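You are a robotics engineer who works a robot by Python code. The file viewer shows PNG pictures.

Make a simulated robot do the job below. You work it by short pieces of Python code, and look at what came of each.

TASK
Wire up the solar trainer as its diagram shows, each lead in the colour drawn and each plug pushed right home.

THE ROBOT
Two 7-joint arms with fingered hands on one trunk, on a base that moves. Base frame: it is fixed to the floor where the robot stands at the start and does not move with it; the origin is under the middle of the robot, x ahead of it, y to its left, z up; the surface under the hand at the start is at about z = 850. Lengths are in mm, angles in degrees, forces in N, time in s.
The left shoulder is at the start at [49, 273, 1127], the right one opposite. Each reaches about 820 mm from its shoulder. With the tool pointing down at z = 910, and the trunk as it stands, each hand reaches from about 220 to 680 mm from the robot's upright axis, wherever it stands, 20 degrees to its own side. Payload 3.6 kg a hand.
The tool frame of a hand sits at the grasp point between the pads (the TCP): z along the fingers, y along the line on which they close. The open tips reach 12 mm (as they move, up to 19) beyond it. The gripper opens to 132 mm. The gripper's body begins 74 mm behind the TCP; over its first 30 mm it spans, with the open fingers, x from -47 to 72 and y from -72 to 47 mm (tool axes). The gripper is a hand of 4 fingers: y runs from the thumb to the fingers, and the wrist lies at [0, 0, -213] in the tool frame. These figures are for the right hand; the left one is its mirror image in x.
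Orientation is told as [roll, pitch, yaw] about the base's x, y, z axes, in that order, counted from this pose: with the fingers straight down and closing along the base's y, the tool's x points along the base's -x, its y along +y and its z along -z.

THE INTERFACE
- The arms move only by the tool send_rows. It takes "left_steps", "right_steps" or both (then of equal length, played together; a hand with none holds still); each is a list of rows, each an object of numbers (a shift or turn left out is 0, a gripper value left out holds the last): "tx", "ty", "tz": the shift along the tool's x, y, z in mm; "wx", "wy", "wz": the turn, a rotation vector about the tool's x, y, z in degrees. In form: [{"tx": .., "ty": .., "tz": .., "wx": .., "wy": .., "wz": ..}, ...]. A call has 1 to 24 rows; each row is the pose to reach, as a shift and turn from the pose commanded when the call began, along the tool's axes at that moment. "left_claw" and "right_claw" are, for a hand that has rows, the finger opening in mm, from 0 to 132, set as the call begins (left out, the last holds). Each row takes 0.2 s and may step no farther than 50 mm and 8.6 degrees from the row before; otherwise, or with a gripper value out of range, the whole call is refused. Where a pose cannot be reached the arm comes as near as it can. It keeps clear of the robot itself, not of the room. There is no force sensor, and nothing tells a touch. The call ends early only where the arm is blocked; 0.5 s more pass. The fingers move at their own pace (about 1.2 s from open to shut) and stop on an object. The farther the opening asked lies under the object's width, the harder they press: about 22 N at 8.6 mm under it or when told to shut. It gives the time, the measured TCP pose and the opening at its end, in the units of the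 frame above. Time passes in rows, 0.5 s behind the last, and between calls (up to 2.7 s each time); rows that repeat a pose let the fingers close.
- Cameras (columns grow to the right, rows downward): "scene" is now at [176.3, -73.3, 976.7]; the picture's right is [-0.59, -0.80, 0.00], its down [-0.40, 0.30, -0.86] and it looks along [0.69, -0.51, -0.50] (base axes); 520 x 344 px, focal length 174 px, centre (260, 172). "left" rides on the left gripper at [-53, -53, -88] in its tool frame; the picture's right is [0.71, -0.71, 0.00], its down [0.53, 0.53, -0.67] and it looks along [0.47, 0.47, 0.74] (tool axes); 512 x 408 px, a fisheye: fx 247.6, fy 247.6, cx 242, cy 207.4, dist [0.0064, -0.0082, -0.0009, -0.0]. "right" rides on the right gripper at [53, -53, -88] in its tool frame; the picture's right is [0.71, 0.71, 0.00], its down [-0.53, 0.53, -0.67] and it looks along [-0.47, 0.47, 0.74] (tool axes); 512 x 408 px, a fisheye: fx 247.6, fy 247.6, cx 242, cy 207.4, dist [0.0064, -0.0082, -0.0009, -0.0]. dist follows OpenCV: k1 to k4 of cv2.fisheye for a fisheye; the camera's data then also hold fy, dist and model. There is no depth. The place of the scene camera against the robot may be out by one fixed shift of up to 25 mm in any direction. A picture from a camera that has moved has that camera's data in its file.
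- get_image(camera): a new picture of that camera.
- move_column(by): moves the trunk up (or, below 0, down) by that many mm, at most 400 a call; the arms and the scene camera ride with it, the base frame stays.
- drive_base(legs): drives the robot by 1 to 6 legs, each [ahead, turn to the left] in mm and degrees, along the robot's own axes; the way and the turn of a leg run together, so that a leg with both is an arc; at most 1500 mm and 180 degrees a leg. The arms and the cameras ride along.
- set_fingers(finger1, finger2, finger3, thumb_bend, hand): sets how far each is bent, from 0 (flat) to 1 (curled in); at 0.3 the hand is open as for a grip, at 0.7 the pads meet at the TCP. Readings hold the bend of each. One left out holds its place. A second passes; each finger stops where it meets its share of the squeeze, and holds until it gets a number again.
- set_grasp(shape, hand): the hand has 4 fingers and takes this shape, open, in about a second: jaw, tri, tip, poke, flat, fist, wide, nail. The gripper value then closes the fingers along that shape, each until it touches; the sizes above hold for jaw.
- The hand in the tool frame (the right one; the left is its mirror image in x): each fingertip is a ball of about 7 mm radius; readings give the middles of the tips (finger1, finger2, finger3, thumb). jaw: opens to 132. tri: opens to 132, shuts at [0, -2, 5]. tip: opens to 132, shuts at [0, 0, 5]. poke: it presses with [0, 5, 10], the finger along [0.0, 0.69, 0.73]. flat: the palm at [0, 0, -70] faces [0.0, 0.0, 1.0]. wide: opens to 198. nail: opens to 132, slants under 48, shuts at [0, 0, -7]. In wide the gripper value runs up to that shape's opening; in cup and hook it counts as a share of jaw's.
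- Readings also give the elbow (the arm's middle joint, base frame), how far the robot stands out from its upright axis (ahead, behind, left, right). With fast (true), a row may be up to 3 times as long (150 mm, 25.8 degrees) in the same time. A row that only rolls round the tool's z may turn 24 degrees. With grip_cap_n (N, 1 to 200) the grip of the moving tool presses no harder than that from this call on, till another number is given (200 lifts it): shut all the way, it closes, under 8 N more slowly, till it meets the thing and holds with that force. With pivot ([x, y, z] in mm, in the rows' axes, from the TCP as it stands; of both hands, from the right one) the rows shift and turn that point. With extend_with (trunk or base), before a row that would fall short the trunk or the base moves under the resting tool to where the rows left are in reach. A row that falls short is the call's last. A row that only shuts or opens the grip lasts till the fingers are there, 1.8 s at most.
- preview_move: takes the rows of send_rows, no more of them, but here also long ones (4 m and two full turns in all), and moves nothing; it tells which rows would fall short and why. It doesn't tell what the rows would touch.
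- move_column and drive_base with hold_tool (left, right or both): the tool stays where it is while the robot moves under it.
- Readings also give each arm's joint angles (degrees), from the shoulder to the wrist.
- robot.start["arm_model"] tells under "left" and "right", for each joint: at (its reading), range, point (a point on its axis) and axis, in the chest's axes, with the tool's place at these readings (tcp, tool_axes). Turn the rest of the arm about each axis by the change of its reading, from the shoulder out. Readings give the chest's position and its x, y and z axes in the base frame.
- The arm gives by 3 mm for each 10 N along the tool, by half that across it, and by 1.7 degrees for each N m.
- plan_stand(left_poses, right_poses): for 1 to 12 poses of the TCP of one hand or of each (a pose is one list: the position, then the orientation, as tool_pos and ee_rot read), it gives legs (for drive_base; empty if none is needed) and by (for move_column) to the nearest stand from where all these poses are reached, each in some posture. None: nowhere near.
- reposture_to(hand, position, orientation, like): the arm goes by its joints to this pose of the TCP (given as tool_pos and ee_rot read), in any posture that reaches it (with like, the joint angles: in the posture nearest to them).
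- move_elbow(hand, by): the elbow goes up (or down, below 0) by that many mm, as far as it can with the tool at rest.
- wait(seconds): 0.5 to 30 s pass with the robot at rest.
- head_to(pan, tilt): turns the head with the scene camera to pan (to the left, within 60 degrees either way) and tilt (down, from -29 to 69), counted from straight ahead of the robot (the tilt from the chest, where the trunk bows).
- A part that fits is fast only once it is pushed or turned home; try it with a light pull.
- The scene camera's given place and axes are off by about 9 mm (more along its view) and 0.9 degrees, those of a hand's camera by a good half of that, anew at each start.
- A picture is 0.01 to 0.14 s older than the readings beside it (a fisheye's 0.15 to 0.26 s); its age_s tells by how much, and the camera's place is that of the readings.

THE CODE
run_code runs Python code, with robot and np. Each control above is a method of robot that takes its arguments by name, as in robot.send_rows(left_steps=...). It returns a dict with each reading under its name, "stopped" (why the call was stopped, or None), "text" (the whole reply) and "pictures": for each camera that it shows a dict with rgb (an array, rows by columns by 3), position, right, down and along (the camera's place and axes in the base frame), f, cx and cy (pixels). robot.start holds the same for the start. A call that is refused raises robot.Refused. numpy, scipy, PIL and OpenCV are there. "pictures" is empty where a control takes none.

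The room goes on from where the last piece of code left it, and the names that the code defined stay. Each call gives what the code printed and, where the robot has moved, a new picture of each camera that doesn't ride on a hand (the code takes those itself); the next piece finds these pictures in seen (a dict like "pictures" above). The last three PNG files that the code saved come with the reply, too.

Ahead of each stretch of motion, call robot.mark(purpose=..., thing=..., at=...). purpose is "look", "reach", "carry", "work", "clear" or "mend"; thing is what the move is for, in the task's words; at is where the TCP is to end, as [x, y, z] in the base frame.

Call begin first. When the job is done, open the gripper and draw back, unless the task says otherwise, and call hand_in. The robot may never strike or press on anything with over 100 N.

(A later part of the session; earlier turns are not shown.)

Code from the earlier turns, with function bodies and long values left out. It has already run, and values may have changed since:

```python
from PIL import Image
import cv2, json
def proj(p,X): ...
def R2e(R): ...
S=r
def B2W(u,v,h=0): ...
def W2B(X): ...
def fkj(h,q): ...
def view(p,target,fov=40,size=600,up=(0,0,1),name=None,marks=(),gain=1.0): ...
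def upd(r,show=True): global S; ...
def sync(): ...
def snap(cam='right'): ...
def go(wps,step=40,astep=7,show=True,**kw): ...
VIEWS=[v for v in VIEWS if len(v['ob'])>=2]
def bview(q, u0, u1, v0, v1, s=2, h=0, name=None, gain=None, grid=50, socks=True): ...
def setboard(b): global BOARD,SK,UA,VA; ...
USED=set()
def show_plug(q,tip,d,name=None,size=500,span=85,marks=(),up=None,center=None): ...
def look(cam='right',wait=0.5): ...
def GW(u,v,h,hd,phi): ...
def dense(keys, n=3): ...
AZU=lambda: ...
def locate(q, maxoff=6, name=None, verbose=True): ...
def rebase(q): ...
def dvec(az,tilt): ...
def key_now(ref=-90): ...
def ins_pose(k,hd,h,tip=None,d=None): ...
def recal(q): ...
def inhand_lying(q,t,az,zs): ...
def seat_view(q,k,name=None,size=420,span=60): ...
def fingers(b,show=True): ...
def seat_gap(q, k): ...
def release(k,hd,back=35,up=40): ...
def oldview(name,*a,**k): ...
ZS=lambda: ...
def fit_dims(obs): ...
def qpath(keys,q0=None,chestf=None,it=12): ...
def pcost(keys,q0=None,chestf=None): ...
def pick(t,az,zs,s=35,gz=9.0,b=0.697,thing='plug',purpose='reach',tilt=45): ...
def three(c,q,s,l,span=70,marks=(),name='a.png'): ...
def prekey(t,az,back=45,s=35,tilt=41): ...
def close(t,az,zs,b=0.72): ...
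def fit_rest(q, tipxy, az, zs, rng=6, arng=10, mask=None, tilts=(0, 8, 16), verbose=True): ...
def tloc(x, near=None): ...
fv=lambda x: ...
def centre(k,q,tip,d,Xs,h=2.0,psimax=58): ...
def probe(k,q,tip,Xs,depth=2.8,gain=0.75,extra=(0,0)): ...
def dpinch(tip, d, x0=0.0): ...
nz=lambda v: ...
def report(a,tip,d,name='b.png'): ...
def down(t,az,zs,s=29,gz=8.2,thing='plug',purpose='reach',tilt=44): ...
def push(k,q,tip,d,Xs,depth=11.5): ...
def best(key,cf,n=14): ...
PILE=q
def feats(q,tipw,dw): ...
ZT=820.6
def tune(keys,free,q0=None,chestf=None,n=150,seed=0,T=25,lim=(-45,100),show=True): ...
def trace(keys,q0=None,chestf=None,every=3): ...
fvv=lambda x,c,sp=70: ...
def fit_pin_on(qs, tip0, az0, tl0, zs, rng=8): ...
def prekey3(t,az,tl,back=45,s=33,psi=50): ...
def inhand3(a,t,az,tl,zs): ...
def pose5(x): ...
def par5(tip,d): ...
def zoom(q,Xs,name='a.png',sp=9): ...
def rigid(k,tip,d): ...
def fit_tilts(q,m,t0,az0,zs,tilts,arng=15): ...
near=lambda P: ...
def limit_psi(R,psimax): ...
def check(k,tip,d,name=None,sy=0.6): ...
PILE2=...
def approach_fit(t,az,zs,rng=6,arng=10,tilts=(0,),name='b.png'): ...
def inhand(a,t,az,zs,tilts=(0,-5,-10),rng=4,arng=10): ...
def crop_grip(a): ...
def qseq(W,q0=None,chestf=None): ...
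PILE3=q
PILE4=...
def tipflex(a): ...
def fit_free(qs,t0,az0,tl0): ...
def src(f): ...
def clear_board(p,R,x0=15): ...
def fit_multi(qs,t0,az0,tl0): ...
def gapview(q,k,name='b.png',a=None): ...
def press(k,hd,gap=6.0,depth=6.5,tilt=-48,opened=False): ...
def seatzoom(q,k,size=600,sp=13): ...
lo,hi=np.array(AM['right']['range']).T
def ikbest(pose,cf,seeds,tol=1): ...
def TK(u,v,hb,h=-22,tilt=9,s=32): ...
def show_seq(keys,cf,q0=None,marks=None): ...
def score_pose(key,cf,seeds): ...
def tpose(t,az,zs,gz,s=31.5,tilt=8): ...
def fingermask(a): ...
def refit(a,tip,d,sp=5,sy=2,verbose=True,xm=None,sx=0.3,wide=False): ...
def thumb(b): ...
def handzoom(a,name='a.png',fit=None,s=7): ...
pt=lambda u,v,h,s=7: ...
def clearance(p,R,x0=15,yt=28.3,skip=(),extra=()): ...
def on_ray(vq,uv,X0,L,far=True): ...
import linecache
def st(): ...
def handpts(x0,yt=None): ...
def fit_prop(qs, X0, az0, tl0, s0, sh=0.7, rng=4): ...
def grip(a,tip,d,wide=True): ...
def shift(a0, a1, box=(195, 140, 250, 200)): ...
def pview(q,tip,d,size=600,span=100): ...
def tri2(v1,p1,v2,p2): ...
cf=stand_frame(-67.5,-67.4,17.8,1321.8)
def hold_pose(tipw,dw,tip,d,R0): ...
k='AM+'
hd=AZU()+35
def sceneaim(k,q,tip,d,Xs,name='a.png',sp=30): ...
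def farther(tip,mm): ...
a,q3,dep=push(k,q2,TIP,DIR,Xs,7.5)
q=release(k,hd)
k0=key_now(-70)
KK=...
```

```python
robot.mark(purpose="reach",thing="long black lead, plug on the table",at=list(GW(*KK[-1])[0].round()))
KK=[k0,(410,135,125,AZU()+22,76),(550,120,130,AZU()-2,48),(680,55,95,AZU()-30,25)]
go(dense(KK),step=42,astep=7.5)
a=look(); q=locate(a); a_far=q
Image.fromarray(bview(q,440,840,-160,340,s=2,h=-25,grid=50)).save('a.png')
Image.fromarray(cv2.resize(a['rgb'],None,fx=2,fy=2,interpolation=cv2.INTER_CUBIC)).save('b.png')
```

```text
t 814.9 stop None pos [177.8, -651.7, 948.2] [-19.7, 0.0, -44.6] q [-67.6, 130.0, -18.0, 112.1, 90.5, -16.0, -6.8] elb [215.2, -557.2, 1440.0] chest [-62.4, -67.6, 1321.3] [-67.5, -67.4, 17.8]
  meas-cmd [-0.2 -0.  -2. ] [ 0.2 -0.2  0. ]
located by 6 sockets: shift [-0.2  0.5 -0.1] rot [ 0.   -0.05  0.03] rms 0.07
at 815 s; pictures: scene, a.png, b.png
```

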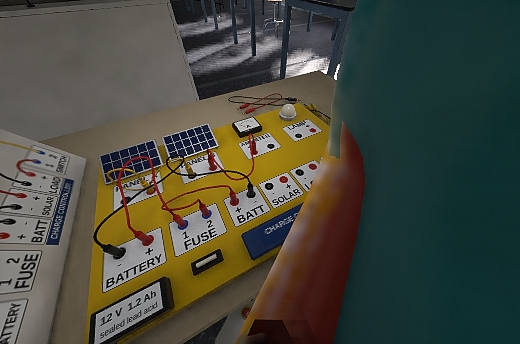

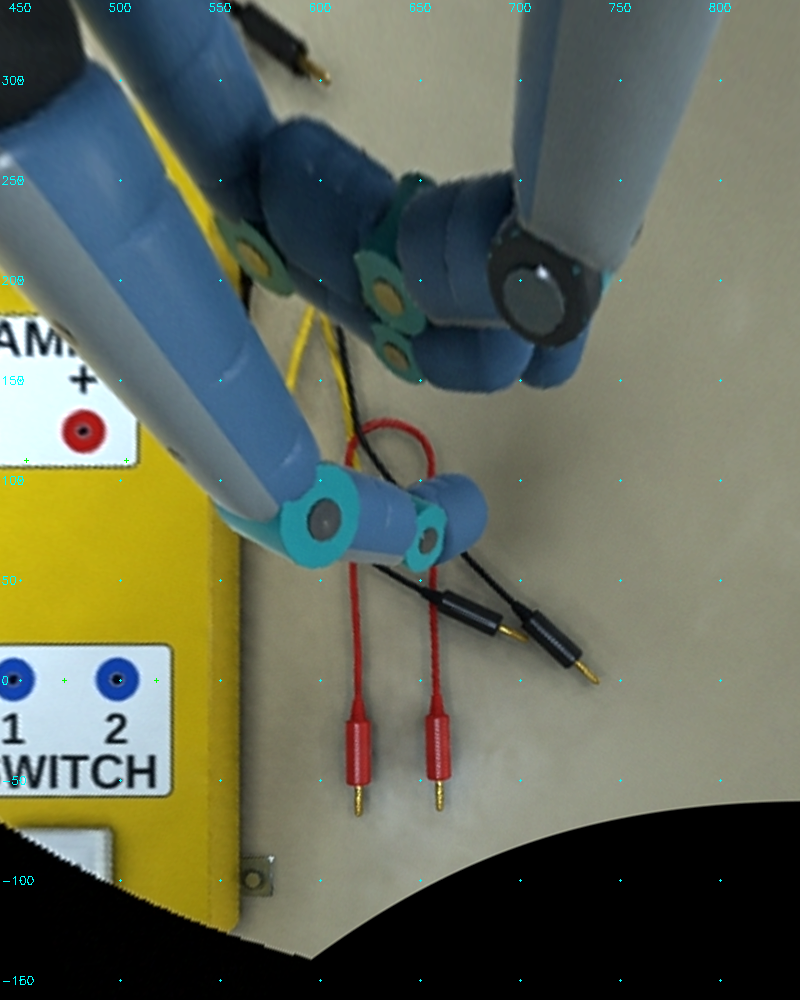

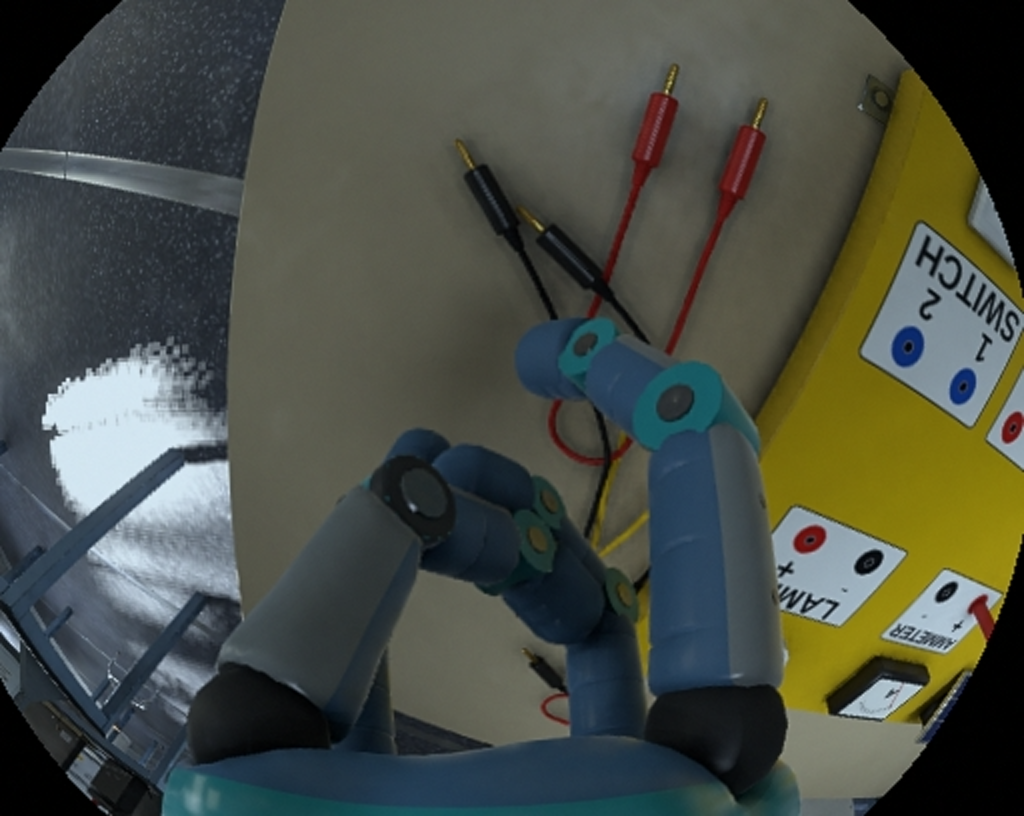

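```python
cands=[]
for nm,v in list(globals().items()):
    if isinstance(v,dict) and 'rgb' in v and 'position' in v and v.get('cam')=='right' or (isinstance(v,dict) and v.get('cam')=='left' and 'rgb' in v):
        try:
            uv=proj(v,B2W(620,150,-27)); cands.append((nm,W2B(v['position']).round().tolist(),np.round(uv).tolist()))
        except Exception as ex: pass
for c in cands: print(c)
print([(v['name'],v['cam'],v['stand'],W2B(np.array(v['p']['position'])).round().tolist()) for v in VIEWS][-25:])
```

```text
('q', [671.0, -3.0, 196.0], [293.0, 247.0])
('a', [672.0, -3.0, 196.0], [293.0, 247.0])
('qa', [395.0, 21.0, 224.0], [91.0, 131.0])
('qb', [508.0, -41.0, 182.0], [9.0, 125.0])
('A1', [212.0, 391.0, 305.0], [383.0, 109.0])
('A2', [203.0, 409.0, 204.0], [391.0, 176.0])
('A3', [171.0, 396.0, 116.0], [433.0, 167.0])
('A3b', [171.0, 396.0, 117.0], [433.0, 167.0])
('A4', [198.0, 406.0, 80.0], [449.0, 177.0])
('q3', [432.0, 125.0, 29.0], [-10000.0, -10000.0])
('A5', [212.0, 408.0, 78.0], [448.0, 182.0])
('A6', [212.0, 402.0, 78.0], [447.0, 199.0])
('A7', [212.0, 401.0, 78.0], [446.0, 199.0])
('A8', [212.0, 401.0, 108.0], [432.0, 197.0])
('A9', [212.0, 401.0, 108.0], [432.0, 197.0])
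('A10', [213.0, 398.0, 78.0], [445.0, 194.0])
('A11', [213.0, 400.0, 78.0], [447.0, 196.0])
('A12', [212.0, 398.0, 108.0], [432.0, 194.0])
('A13', [242.0, 212.0, 475.0], [237.0, -2.0])
('A14', [330.0, 149.0, 474.0], [196.0, 14.0])
('A15', [157.0, 24.0, 79.0], [-10000.0, -10000.0])
('A16', [157.0, 24.0, 79.0], [-10000.0, -10000.0])
('L1', [-154.0, -2.0, 659.0], [468.0, 71.0])
('A17', [171.0, 171.0, 140.0], [299.0, -68.0])
('B1', [199.0, 167.0, 108.0], [301.0, -79.0])
('B2', [199.0, 166.0, 109.0], [300.0, -78.0])
('B3', [200.0, 166.0, 157.0], [280.0, -63.0])
('G2', [163.0, 57.0, 111.0], [59.0, 95.0])
('B4', [201.0, 167.0, 112.0], [301.0, -77.0])
('B5', [196.0, 159.0, 112.0], [309.0, -71.0])
('B6', [196.0, 159.0, 112.0], [309.0, -71.0])
('B7', [196.0, 159.0, 112.0], [309.0, -71.0])
('B8', [196.0, 159.0, 112.0], [309.0, -71.0])
('C0', [201.0, 160.0, 109.0], [297.0, -82.0])
('C1', [201.0, 161.0, 110.0], [297.0, -82.0])
('C2', [200.0, 161.0, 110.0], [296.0, -81.0])
('C3', [202.0, 160.0, 113.0], [295.0, -81.0])
('D0', [201.0, 166.0, 102.0], [300.0, -90.0])
('D2', [202.0, 165.0, 146.0], [279.0, -77.0])
('E0', [202.0, 166.0, 109.0], [296.0, -89.0])
('E1', [202.0, 166.0, 109.0], [296.0, -89.0])
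('E2', [202.0, 166.0, 109.0], [296.0, -89.0])
('F0', [136.0, 56.0, 142.0], [87.0, 48.0])
('F1', [136.0, 56.0, 142.0], [87.0, 48.0])
('F2', [136.0, 56.0, 142.0], [87.0, 48.0])
('G0', [163.0, 57.0, 110.0], [59.0, 95.0])
('G3', [194.0, -10.0, 168.0], [-60.0, 121.0])
('G4', [185.0, -89.0, 73.0], [-10000.0, -10000.0])
('G5', [185.0, -90.0, 61.0], [-10000.0, -10000.0])
('G6', [185.0, -91.0, 50.0], [-10000.0, -10000.0])
('G7', [187.0, -92.0, 37.0], [-10000.0, -10000.0])
('H0', [185.0, -92.0, 37.0], [-10000.0, -10000.0])
('H1', [181.0, -90.0, 62.0], [-10000.0, -10000.0])
('H2', [181.0, -90.0, 62.0], [-10000.0, -10000.0])
('q2', [433.0, 125.0, 32.0], [-10000.0, -10000.0])
('H3', [177.0, -90.0, 55.0], [-10000.0, -10000.0])
('H4', [211.0, -104.0, 111.0], [-10000.0, -10000.0])
('ql', [-122.0, 33.0, 609.0], [475.0, 58.0])
('I0', [-25.0, -41.0, 152.0], [54.0, 254.0])
('I1', [-2.0, -70.0, 111.0], [45.0, 271.0])
('I2', [-2.0, -70.0, 111.0], [45.0, 271.0])
('I3', [31.0, -109.0, 153.0], [35.0, 294.0])
('I4', [29.0, -114.0, 90.0], [68.0, 374.0])
('I5', [28.0, -115.0, 72.0], [63.0, 368.0])
('I6', [29.0, -116.0, 61.0], [65.0, 372.0])
('J0', [74.0, 316.0, 327.0], [402.0, -72.0])
('a_', [213.0, 398.0, 78.0], [445.0, 194.0])
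('g', [28.0, -115.0, 72.0], [63.0, 368.0])
('PILE', [643.0, 376.0, 316.0], [488.0, 101.0])
('qpre', [643.0, 374.0, 116.0], [-10000.0, -10000.0])
('PILE2', [673.0, 209.0, 208.0], [288.0, 180.0])
('a0', [369.0, 540.0, 68.0], [589.0, 272.0])
('a1', [369.0, 540.0, 68.0], [589.0, 272.0])
('a2', [351.0, 456.0, 161.0], [509.0, 74.0])
('a3', [642.0, 212.0, 84.0], [249.0, 236.0])
('PILE3', [673.0, 219.0, 414.0], [400.0, 128.0])
('PILE4', [628.0, 10.0, 219.0], [181.0, 148.0])
('Q1', [418.0, 151.0, 120.0], [124.0, -58.0])
('AG', [178.0, 97.0, 114.0], [223.0, -134.0])
('Q2', [157.0, 88.0, 134.0], [257.0, -130.0])
('HANDPIC', [236.0, 276.0, 204.0], [-10000.0, -10000.0])
('a_far', [671.0, -3.0, 196.0], [293.0, 247.0])
('a_mid', [340.0, 131.0, 140.0], [369.0, -101.0])
('a_near', [368.0, 557.0, 58.0], [576.0, 250.0])
[('scene', 'scene', 0, [119.0, -92.0, 126.0]), ('left', 'left', 0, [34.0, 192.0, 416.0]), ('right', 'right', 0, [495.0, 69.0, 422.0]), ('scene2', 'scene', 0, [134.0, -123.0, 343.0]), ('left2', 'left', 0, [33.0, 191.0, 664.0]), ('right2', 'right', 0, [494.0, 69.0, 670.0]), ('s3', 'scene', 1, [55.0, -112.0, 343.0]), ('A3b', 'right', 1, [170.0, 392.0, 118.0]), ('A4', 'right', 1, [199.0, 403.0, 83.0]), ('A13', 'right', 1, [238.0, 212.0, 480.0]), ('A14', 'right', 2, [325.0, 149.0, 479.0]), ('A16', 'right', 2, [160.0, 22.0, 84.0]), ('L1', 'left', 2, [-155.0, 3.0, 663.0]), ('A17', 'right', 2, [166.0, 171.0, 143.0]), ('F2', 'right', 2, [132.0, 58.0, 145.0]), ('G4', 'right', 2, [188.0, -88.0, 78.0]), ('H4', 'right', 2, [214.0, -103.0, 116.0]), ('I0', 'right', 2, [-27.0, -36.0, 154.0]), ('I4', 'right', 2, [33.0, -115.0, 94.0]), ('f2a', 'right', 2, [227.0, -90.0, 75.0])]
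at 815 s; pictures: none, as the robot has not moved
```

```python
Image.fromarray(np.hstack([bview(PILE4,540,760,-80,300,s=2.8,h=-27,grid=50),bview(PILE2,540,760,-80,300,s=2.8,h=-27,grid=50)])).save('a.png')
Image.fromarray(bview(a_far,570,750,-20,170,s=5,h=-27,grid=20)).save('b.png')
```

```text
at 815 s; pictures: a.png, b.png
```

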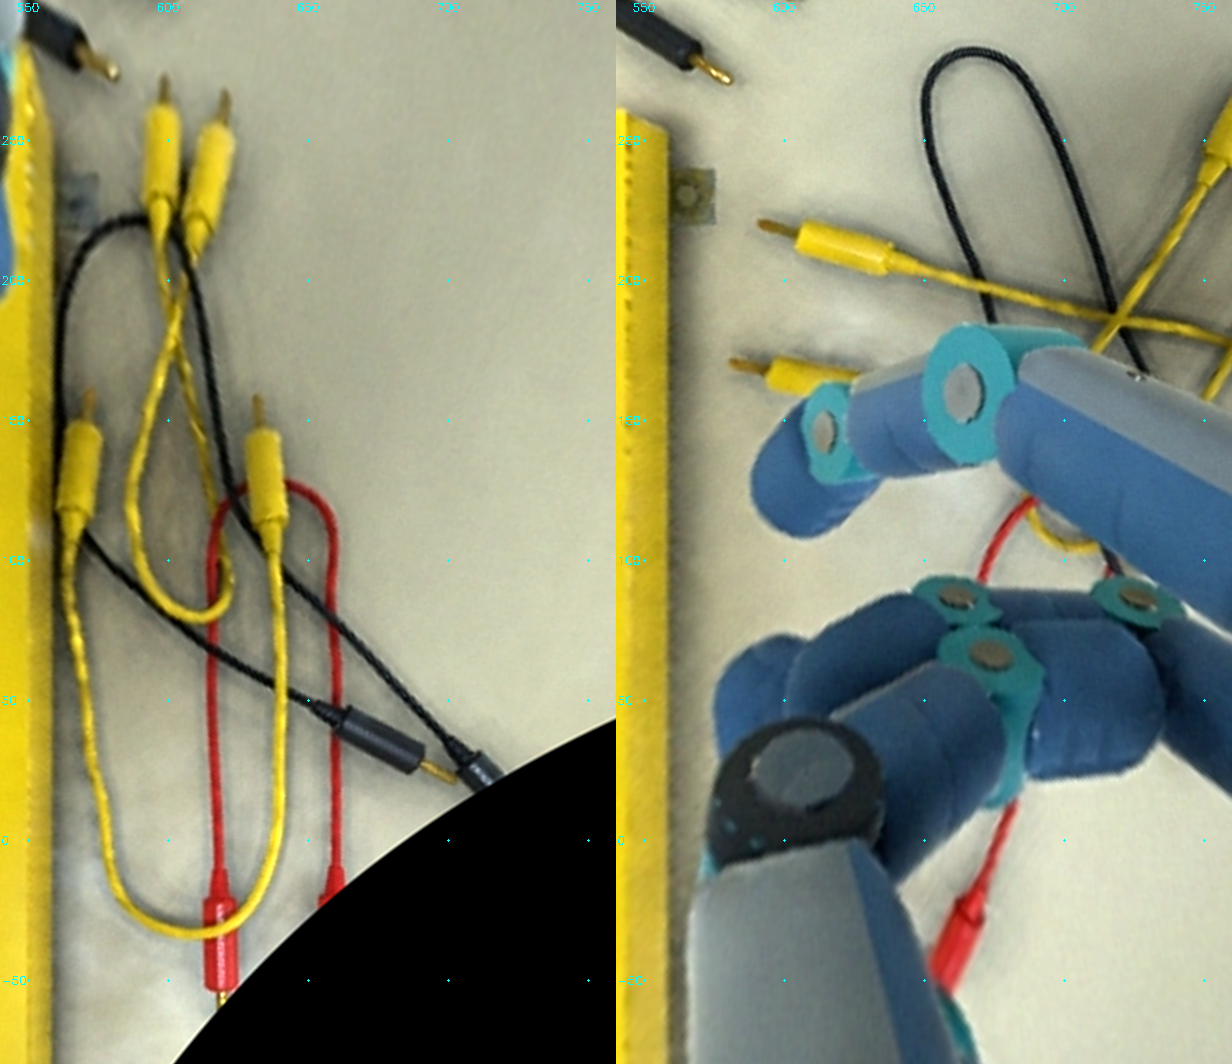

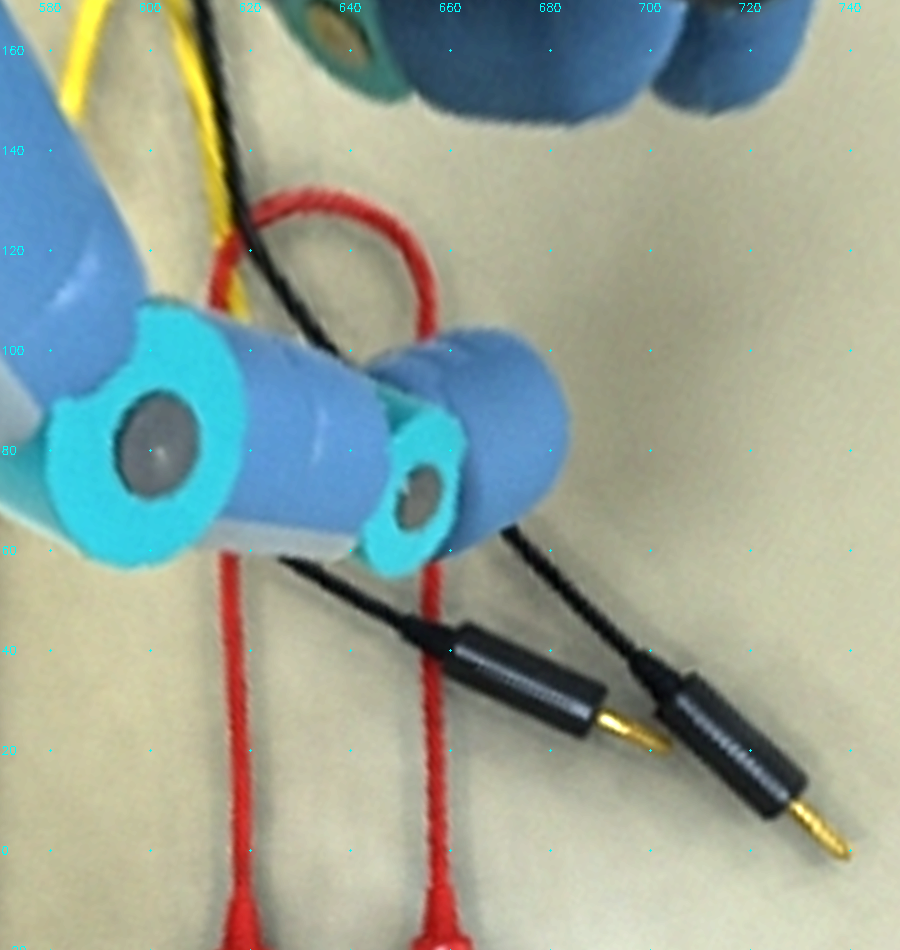

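```python
Image.fromarray(np.hstack([bview(PILE3,330,700,230,500,s=2.4,h=-27,grid=50),bview(PILE,330,700,230,500,s=2.4,h=-27,grid=50)])).save('a.png')
Image.fromarray(np.hstack([bview(PILE4,570,640,170,280,s=8,h=-26,grid=10),bview(PILE4,580,650,50,160,s=8,h=-27,grid=10)])).save('b.png')
```

```text
at 815 s; pictures: a.png, b.png
```

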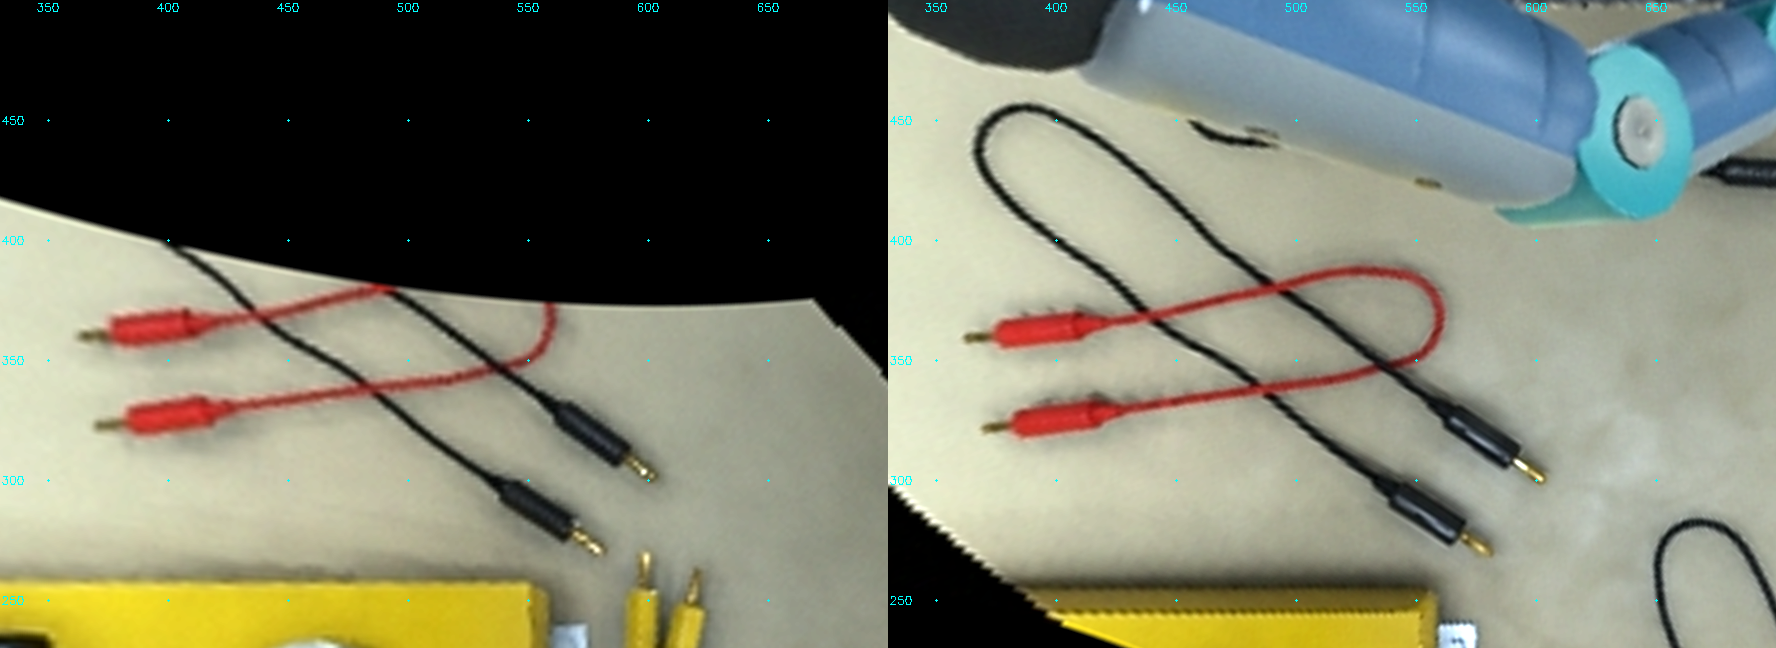

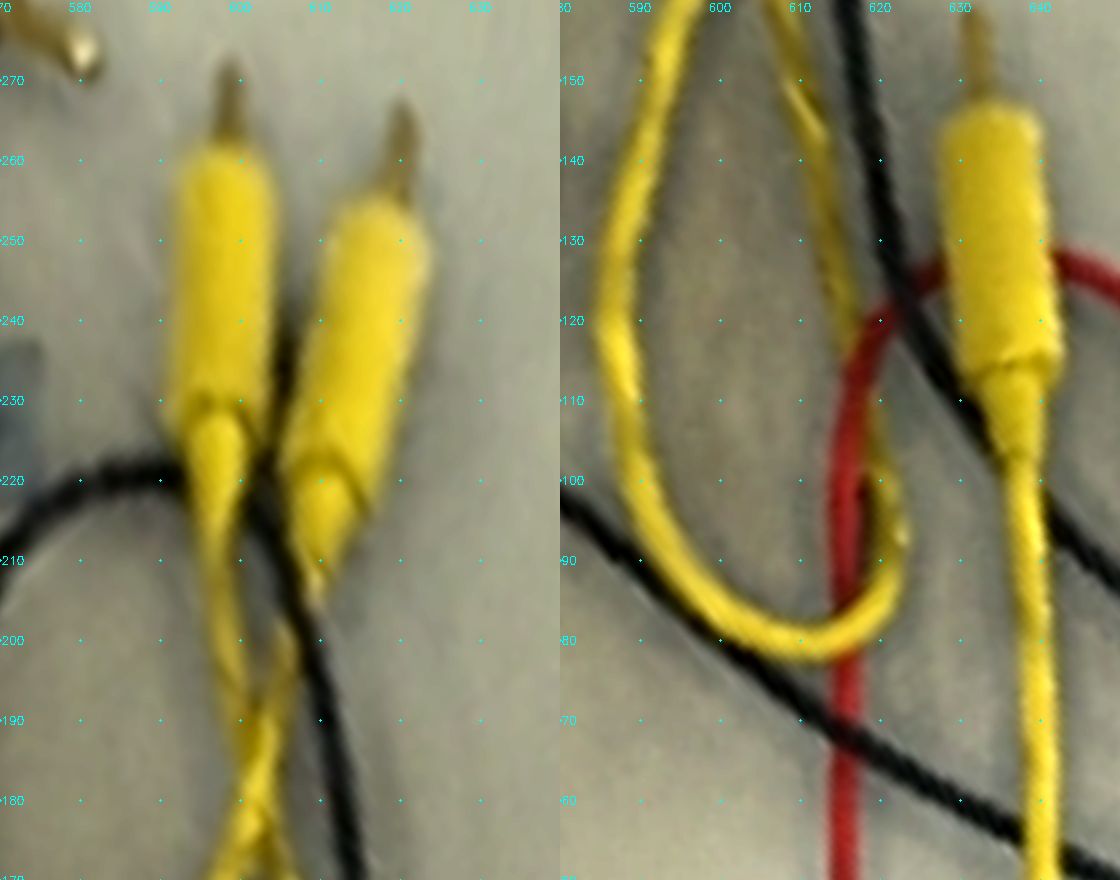

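```python
q0=np.array(S['right_joint angles'])
seeds=[q0,[0,75,-45,130,5,-60,-90],[-34,58,-4,92,42,-87,-24],[17,75,-34,78,-115,60,55],[0,80,-40,80,60,-40,-130]]
for tilt in (-10,5,20,35):
    ps=GW(592,245,-22,AZU()+88,45-tilt); print(tilt,clearance(*ps,x0=15)[:2],clearance(*GW(598,185,-17,AZU()+88,45-tilt),x0=14)[:1],ikbest(ps,cf,seeds)[:3])
print(lo,hi)
```

```text
-10 [('board', (-4.6, 'f3')), ('table', (0.4, 'f1'))] [('board', (3.6, 'f3'))] [(0, -49, [9, 70, -37, 57, -91, 66, 12], [611, 43, 355]), (0, -4, [7, 67, -30, 57, 84, -69, -168], [611, 36, 343]), (0, -4, [13, 73, -47, 58, 97, -62, -168], [609, 54, 369])]
5 [('board', (-4.4, 'f3')), ('table', (0.4, 'f1'))] [('board', (3.6, 'f3'))] [(0, -62, [-4, 76, -34, 75, -98, 45, 26], [648, 13, 383]), (0, -19, [0, 79, -43, 76, 86, -41, -153], [644, 24, 395]), (0, -19, [16, 85, -70, 76, 97, -32, -153], [629, 53, 424])]
20 [('board', (-5.8, 'f3')), ('table', (0.4, 'f1'))] [('board', (2.4, 'f3'))] [(0, -57, [6, 87, -64, 87, 49, -18, -108], [647, 32, 430]), (0, -55, [-4, 84, -50, 87, 54, -22, -117], [657, 15, 417]), (0, -50, [-8, 82, -42, 86, 55, -25, -122], [661, 4, 408])]
35 [('board', (-7.3, 'f3')), ('table', (0.5, 'f1'))] [('board', (0.5, 'f3'))] [(0, -51, [-15, 79, -41, 91, 0, -24, -73], [671, -18, 397]), (0, -50, [-16, 79, -39, 91, 1, -24, -75], [672, -22, 394]), (0, -48, [-18, 78, -37, 91, 3, -24, -79], [674, -27, 391])]
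[ -66.  -23. -147.    2. -164. -115. -172.] [170. 147. 147. 144. 164. 115. 172.]
at 815 s; pictures: none, as the robot has not moved
```

```python
ims=[snap('scene') for _ in range(4)]; sc_=dict(ims[0]); sc_['rgb']=np.mean([x['rgb'] for x in ims],0).astype(np.uint8)
l_=snap('left'); print(W2B(l_['position']).round())
mk=[B2W(598,272,-24),B2W(620,267,-24),B2W(597,226,-24),B2W(610,220,-24),B2W(580,270,-24),B2W(602,302,-24)]
im1,_=view(sc_,B2W(600,240,-24),12,700,gain=1.5,marks=mk); im2,_=view(l_,B2W(600,240,-24),14,700,gain=1.5,marks=mk)
Image.fromarray(np.hstack([im1,im2])).save('a.png')
Image.fromarray(bview(a_far,520,720,130,330,s=4,h=-25,grid=20)).save('b.png')
```

```text
[-27.  98. 637.]
at 815 s; pictures: a.png, b.png
```

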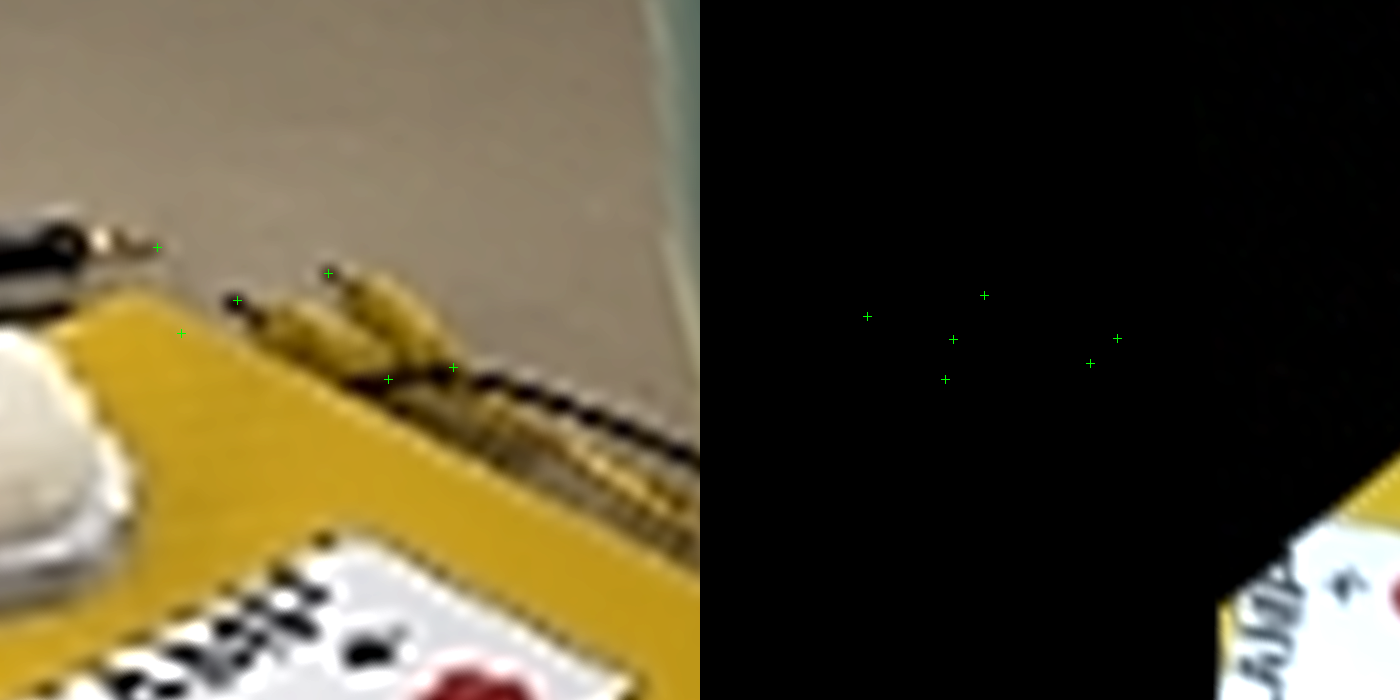

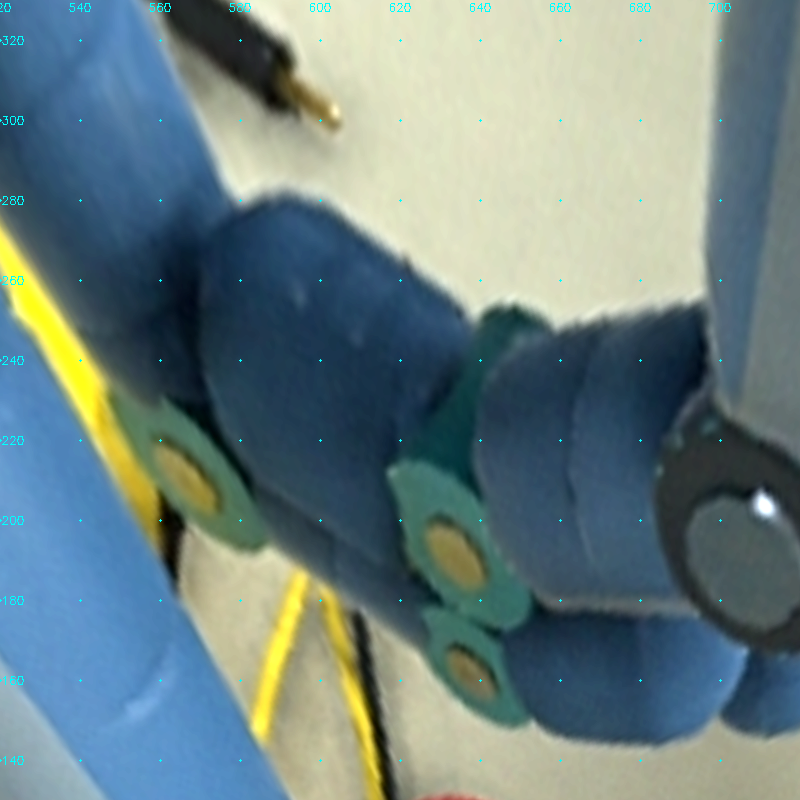

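```python
im1=bview(PILE3,560,660,160,290,s=6,h=-25,grid=20)
im2,_=view(sc_,B2W(600,225,-24),6,780,gain=1.8)
Image.fromarray(np.hstack([im1,im2])).save('a.png')
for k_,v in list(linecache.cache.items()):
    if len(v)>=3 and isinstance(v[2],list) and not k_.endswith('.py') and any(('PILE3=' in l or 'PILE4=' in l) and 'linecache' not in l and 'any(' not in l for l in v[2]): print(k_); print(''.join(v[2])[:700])
```

```text
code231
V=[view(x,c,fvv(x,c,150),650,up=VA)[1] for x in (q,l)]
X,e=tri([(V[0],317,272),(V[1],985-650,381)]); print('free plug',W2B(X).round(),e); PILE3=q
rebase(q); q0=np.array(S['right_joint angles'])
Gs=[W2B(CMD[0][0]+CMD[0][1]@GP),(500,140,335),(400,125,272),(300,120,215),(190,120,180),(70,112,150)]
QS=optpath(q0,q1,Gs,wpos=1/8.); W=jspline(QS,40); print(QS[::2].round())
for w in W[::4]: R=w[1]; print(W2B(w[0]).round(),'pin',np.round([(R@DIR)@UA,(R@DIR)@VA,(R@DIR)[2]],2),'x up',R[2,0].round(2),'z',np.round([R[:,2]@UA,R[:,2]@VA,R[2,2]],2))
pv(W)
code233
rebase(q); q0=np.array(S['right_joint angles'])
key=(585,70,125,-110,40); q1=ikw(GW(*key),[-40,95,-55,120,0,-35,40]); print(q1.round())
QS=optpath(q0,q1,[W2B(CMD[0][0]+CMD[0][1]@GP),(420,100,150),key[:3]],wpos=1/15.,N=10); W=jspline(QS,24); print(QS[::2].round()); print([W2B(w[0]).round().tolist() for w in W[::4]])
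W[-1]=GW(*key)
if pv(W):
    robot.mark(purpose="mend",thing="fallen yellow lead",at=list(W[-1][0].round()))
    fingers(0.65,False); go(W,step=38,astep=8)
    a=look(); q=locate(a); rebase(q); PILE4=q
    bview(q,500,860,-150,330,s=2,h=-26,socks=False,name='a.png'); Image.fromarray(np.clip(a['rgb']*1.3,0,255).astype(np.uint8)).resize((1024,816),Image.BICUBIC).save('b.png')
at 815 s; pictures: a.png
```

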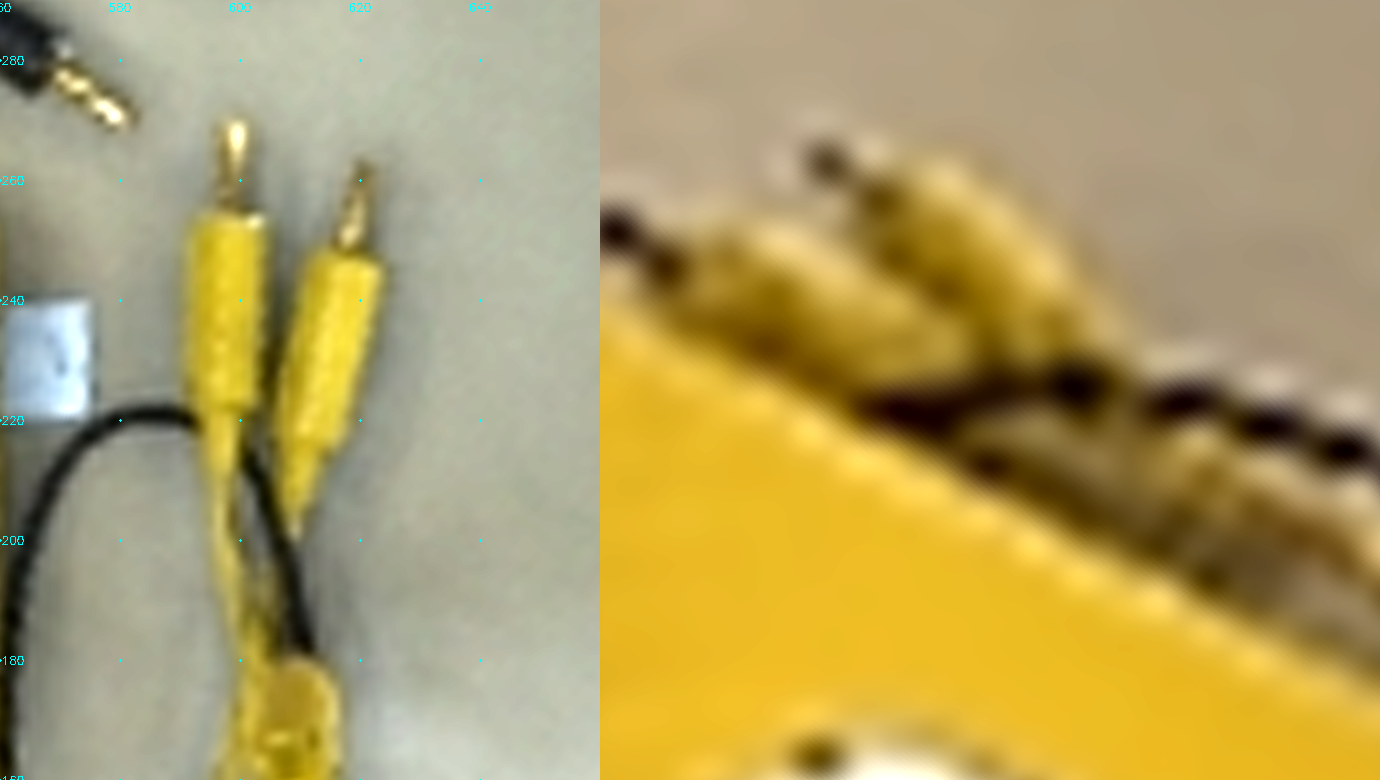

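```python
def swing(q0,q1,cf,n=8):
    c_,C_=cf
    for w in np.linspace(0,1,n):
        o=fkj('right',np.array(q0)*(1-w)+np.array(q1)*w); p_=c_+C_@o[0]; R_=C_@o[1]; print(W2B(p_).round(),clearance(p_,R_,x0=20)[0],end=' | ')
    print()
for hb in (70,76): 
    ps=GW(595,248,-22,AZU()+hb,40); print(hb,clearance(*ps,x0=14)[:2],clearance(*GW(599,188,-14,AZU()+hb,40),x0=12)[:1],ikbest(ps,cf,[[0,79,-43,76,86,-41,-140]]))
kv=(600,232,60,AZU()+73,36); ps=GW(*kv); sol=ikbest(ps,cf,[[-5,75,-30,85,80,-45,-130]]); print(sol); q1=sol[0][2]; swing(q0,q1,cf)
```

```text
70 [('board', (-0.7, 'f3')), ('table', (0.4, 'f1'))] [('board', (8.2, 'f3'))] [(0, -38, [2, 79, -44, 75, 84, -43, -134], [642, 27, 394])]
76 [('board', (-1.6, 'f3')), ('table', (0.4, 'f1'))] [('board', (7.7, 'f3'))] [(0, -31, [1, 79, -44, 75, 85, -42, -141], [642, 26, 394])]
[(0, -46, [-18, 93, -26, 94, 81, -41, -126], [670, 3, 472])]
[678.  53. 100.] ('table', (118.1, 'f3')) | [678.  85. 101.] ('table', (117.8, 'f3')) | [676. 114. 100.] ('table', (116.4, 'f3')) | [670. 140.  96.] ('table', (113.0, 'f3')) | [661. 163.  91.] ('table', (107.5, 'f3')) | [647. 186.  83.] ('table', (100.1, 'f3')) | [627. 208.  74.] ('board', (79.6, 'f3')) | [601. 230.  65.] ('board', (57.3, 'f3')) |
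at 815 s; pictures: none, as the robot has not moved
```

```python
def repose(key,q1):
    ps=GW(*key); upd(robot.reposture_to(hand='right',position=[float(x) for x in ps[0]],orientation=[float(x) for x in R2e(ps[1])],like=[float(x) for x in q1])); sync()
robot.mark(purpose="reach",thing="yellow plug lying on the black lead's loop",at=list(GW(595,248,-22,AZU()+73,40)[0].round()))
kv=(598,215,50,AZU()+73,33); q1=ikbest(GW(*kv),cf,[[-5,75,-30,85,80,-45,-130]])[0][2]
repose(kv,q1)
a=look(); q=locate(a); a_far=q
Image.fromarray(np.hstack([bview(q,550,670,170,290,s=6,h=-25,grid=10),cv2.resize(a['rgb'],(904,720),interpolation=cv2.INTER_CUBIC)])).save('a.png')
```

```text
t 818.1 stop None pos [350.6, -613.2, 905.9] [-12.1, 0.2, 58.4] q [-21.6, 94.5, -27.5, 99.6, 70.2, -35.5, -113.4] elb [124.9, -632.8, 1331.5] chest [-62.6, -67.6, 1320.8] [-67.5, -67.4, 17.8]
located by 2 sockets: shift [-0.1  0.1  0.1] rot [-0.01  0.01 -0.01] rms 0.02
at 819 s; pictures: scene, a.png
```

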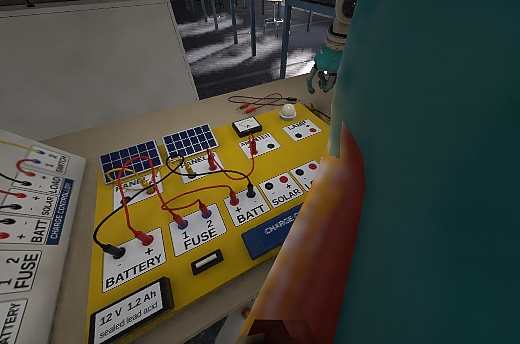

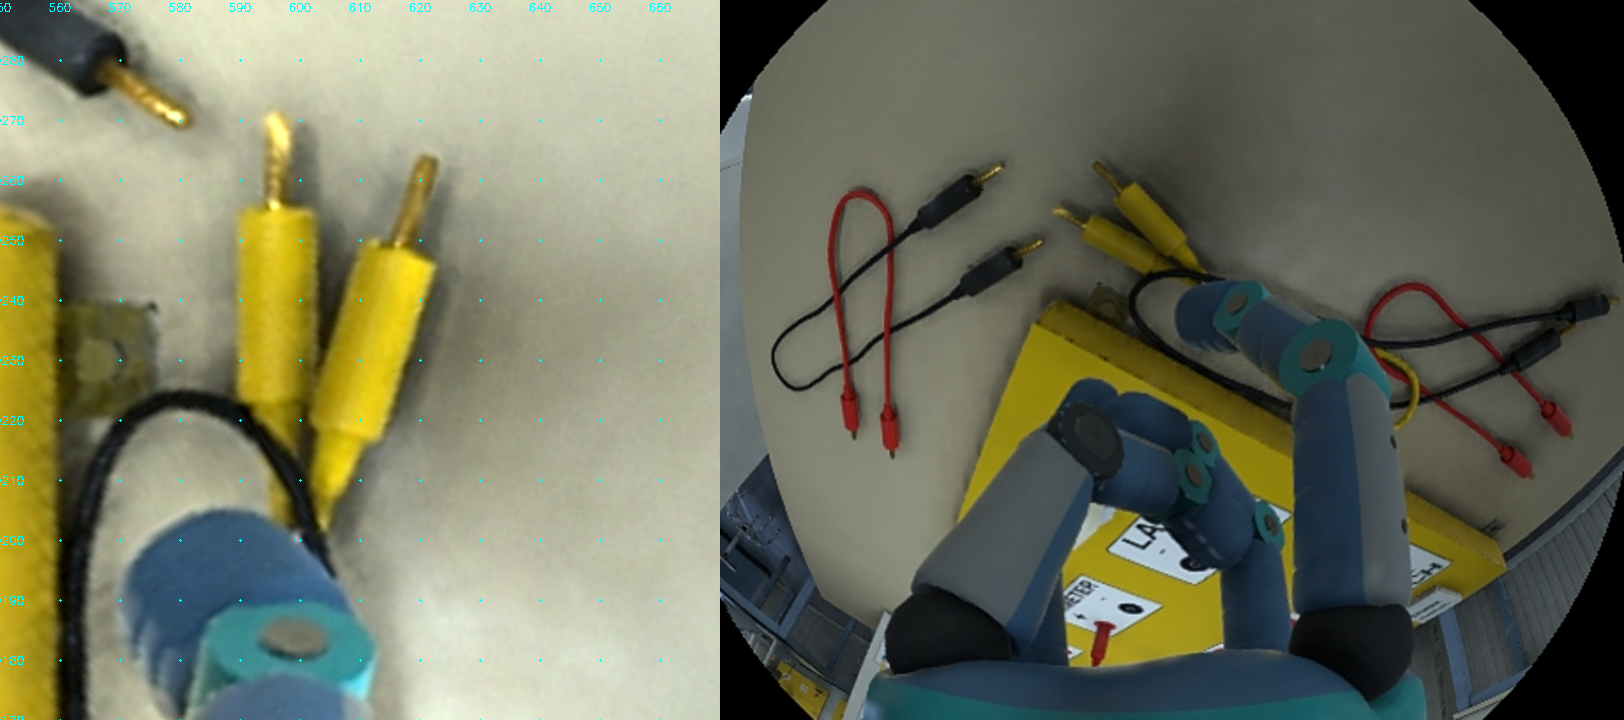

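```python
def avg(cam='right',n=4):
    ims=[snap(cam) for _ in range(n)]; o=dict(ims[0]); o['rgb']=np.mean([x['rgb'] for x in ims],0).round().astype(np.uint8); return o
aa=avg(); qq=dict(q); qq['rgb']=aa['rgb']
im1,_=view(qq,B2W(596,215,-23),18,750,up=VA,gain=2.0)
im2=bview(qq,420,620,260,460,s=3.75,h=-27,grid=20)
Image.fromarray(np.hstack([im1,im2])).save('a.png')
Image.fromarray(bview(qq,545,745,-80,180,s=3.5,h=-27,grid=20)).save('b.png')
```

```text
at 819 s; pictures: a.png, b.png
```

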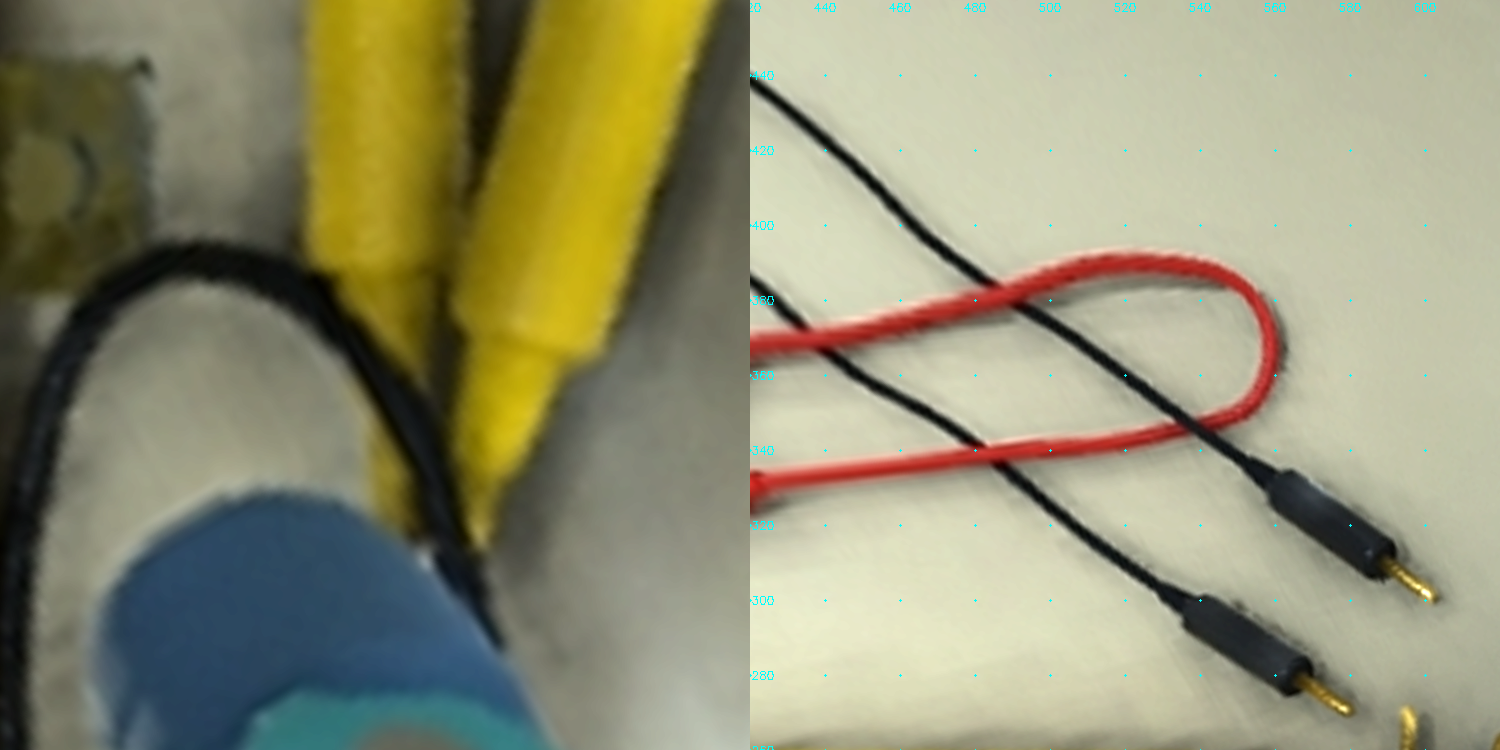

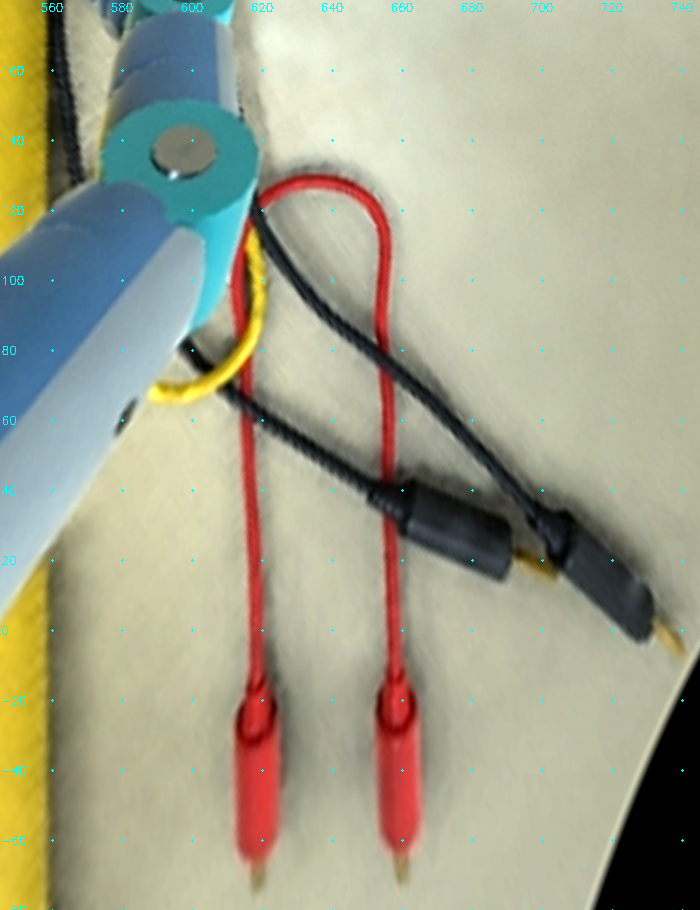

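```python
q0=np.array(S['right_joint angles'])
for hb in (-40,-20,0,20,40):
    ps=ins_pose('SOLAR-',AZU()+hb,-8); print(hb,clearance(*ps,x0=11),ikbest(ps,cf,[[-21,67,-25,107,121,-23,-97]])[0])
kv=(706,32,22,AZU()-45,12); sol=ikbest(GW(*kv),cf,[[-34,58,-4,92,42,-87,-24],[-20,58,-25,92,42,-87,-10]]); print(sol); swing(q0,sol[0][2],cf)
```

```text
-40 [('controller', (-2.0, 'camera')), ('board', (12.0, 'camera')), ('BATT-', (26.2, 'f1'))] (0, -19, [-30, 58, -49, 125, 119, 34, -89], [671, -125, 314])
-20 [('controller', (-2.0, 'camera')), ('board', (12.0, 'camera')), ('BATT-', (30.6, 'f1'))] (0, -23, [-32, 62, -38, 121, 116, 7, -89], [681, -116, 334])
0 [('controller', (4.6, 'camera')), ('board', (12.0, 'camera')), ('BATT-', (34.2, 'f3'))] (0, -29, [-29, 63, -31, 115, 118, -18, -97], [677, -98, 334])
20 [('board', (12.0, 'camera')), ('BATT-', (30.9, 'f3')), ('controller', (39.4, 'camera'))] (0, -36, [-19, 64, -32, 108, 118, -38, -102], [660, -58, 327])
40 [('board', (12.0, 'camera')), ('BATT-', (27.5, 'f3')), ('AM+', (32.5, 'f3'))] (0, -43, [-6, 63, -37, 101, 116, -56, -107], [632, -17, 315])
[(0, -29, [-37, 72, -6, 95, 62, -82, -13], [698, -85, 398]), (0, -26, [-38, 64, 2, 95, 55, -89, -18], [694, -113, 366])]
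[598. 210.  56.] ('board', (47.9, 'f3')) | [612. 190.  44.] ('board', (47.0, 'f3')) | [627. 168.  34.] ('table', (50.2, 'f3')) | [642. 144.  27.] ('table', (42.4, 'f3')) | [657. 119.  23.] ('table', (37.6, 'f3')) | [672.  92.  21.] ('table', (36.0, 'f3')) | [687.  64.  22.] ('table', (38.0, 'f3')) | [701.  35.  26.] ('table', (43.7, 'f3')) |
at 819 s; pictures: none, as the robot has not moved
```

```python
robot.mark(purpose="reach",thing="long black lead, outer plug",at=list(GW(717,21,-23,AZU()-45,9)[0].round()))
fingers(0.644,False)
kv=(700,36,12,AZU()-45,11); q1=ikbest(GW(*kv),cf,[[-34,58,-4,92,42,-87,-24]])[0][2]; print(q1)
repose(kv,q1)
a=look(); q=locate(a); a_mid=q
f_,t,az,tl=fit_rest(q,B2W(739,-1,-24),AZU()-45,ZT,mask=fingermask(a),tilts=(0,-3,3)); d=dvec(az,tl); print([W2B(t-s_*d).round(1) for s_ in (0,16,32,46)],round(az-AZU(),1))
Image.fromarray(np.hstack([show_plug(q,t,d,size=600,span=110),cv2.resize(a['rgb'],(753,600),interpolation=cv2.INTER_CUBIC)])).save('a.png')
```

```text
[-34, 65, -2, 93, 55, -89, -16]
t 822.1 stop None pos [154.7, -667.2, 867.6] [-33.8, 0.0, -59.9] q [-35.4, 66.0, -2.3, 94.1, 56.3, -88.2, -15.2] elb [23.1, -626.2, 1215.9] chest [-62.1, -67.7, 1320.8] [-67.5, -67.4, 17.8]
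no sockets seen
  fit by tilt [(0, 49.1), (-3, 48.5), (3, 49.0)]
[array([740.1,  -2.3, -24.2]), array([728.5,   8.6, -24.2]), array([716.9,  19.6, -24.2]), array([706.7,  29.2, -24.2])] -43.3
at 823 s; pictures: scene, a.png
```

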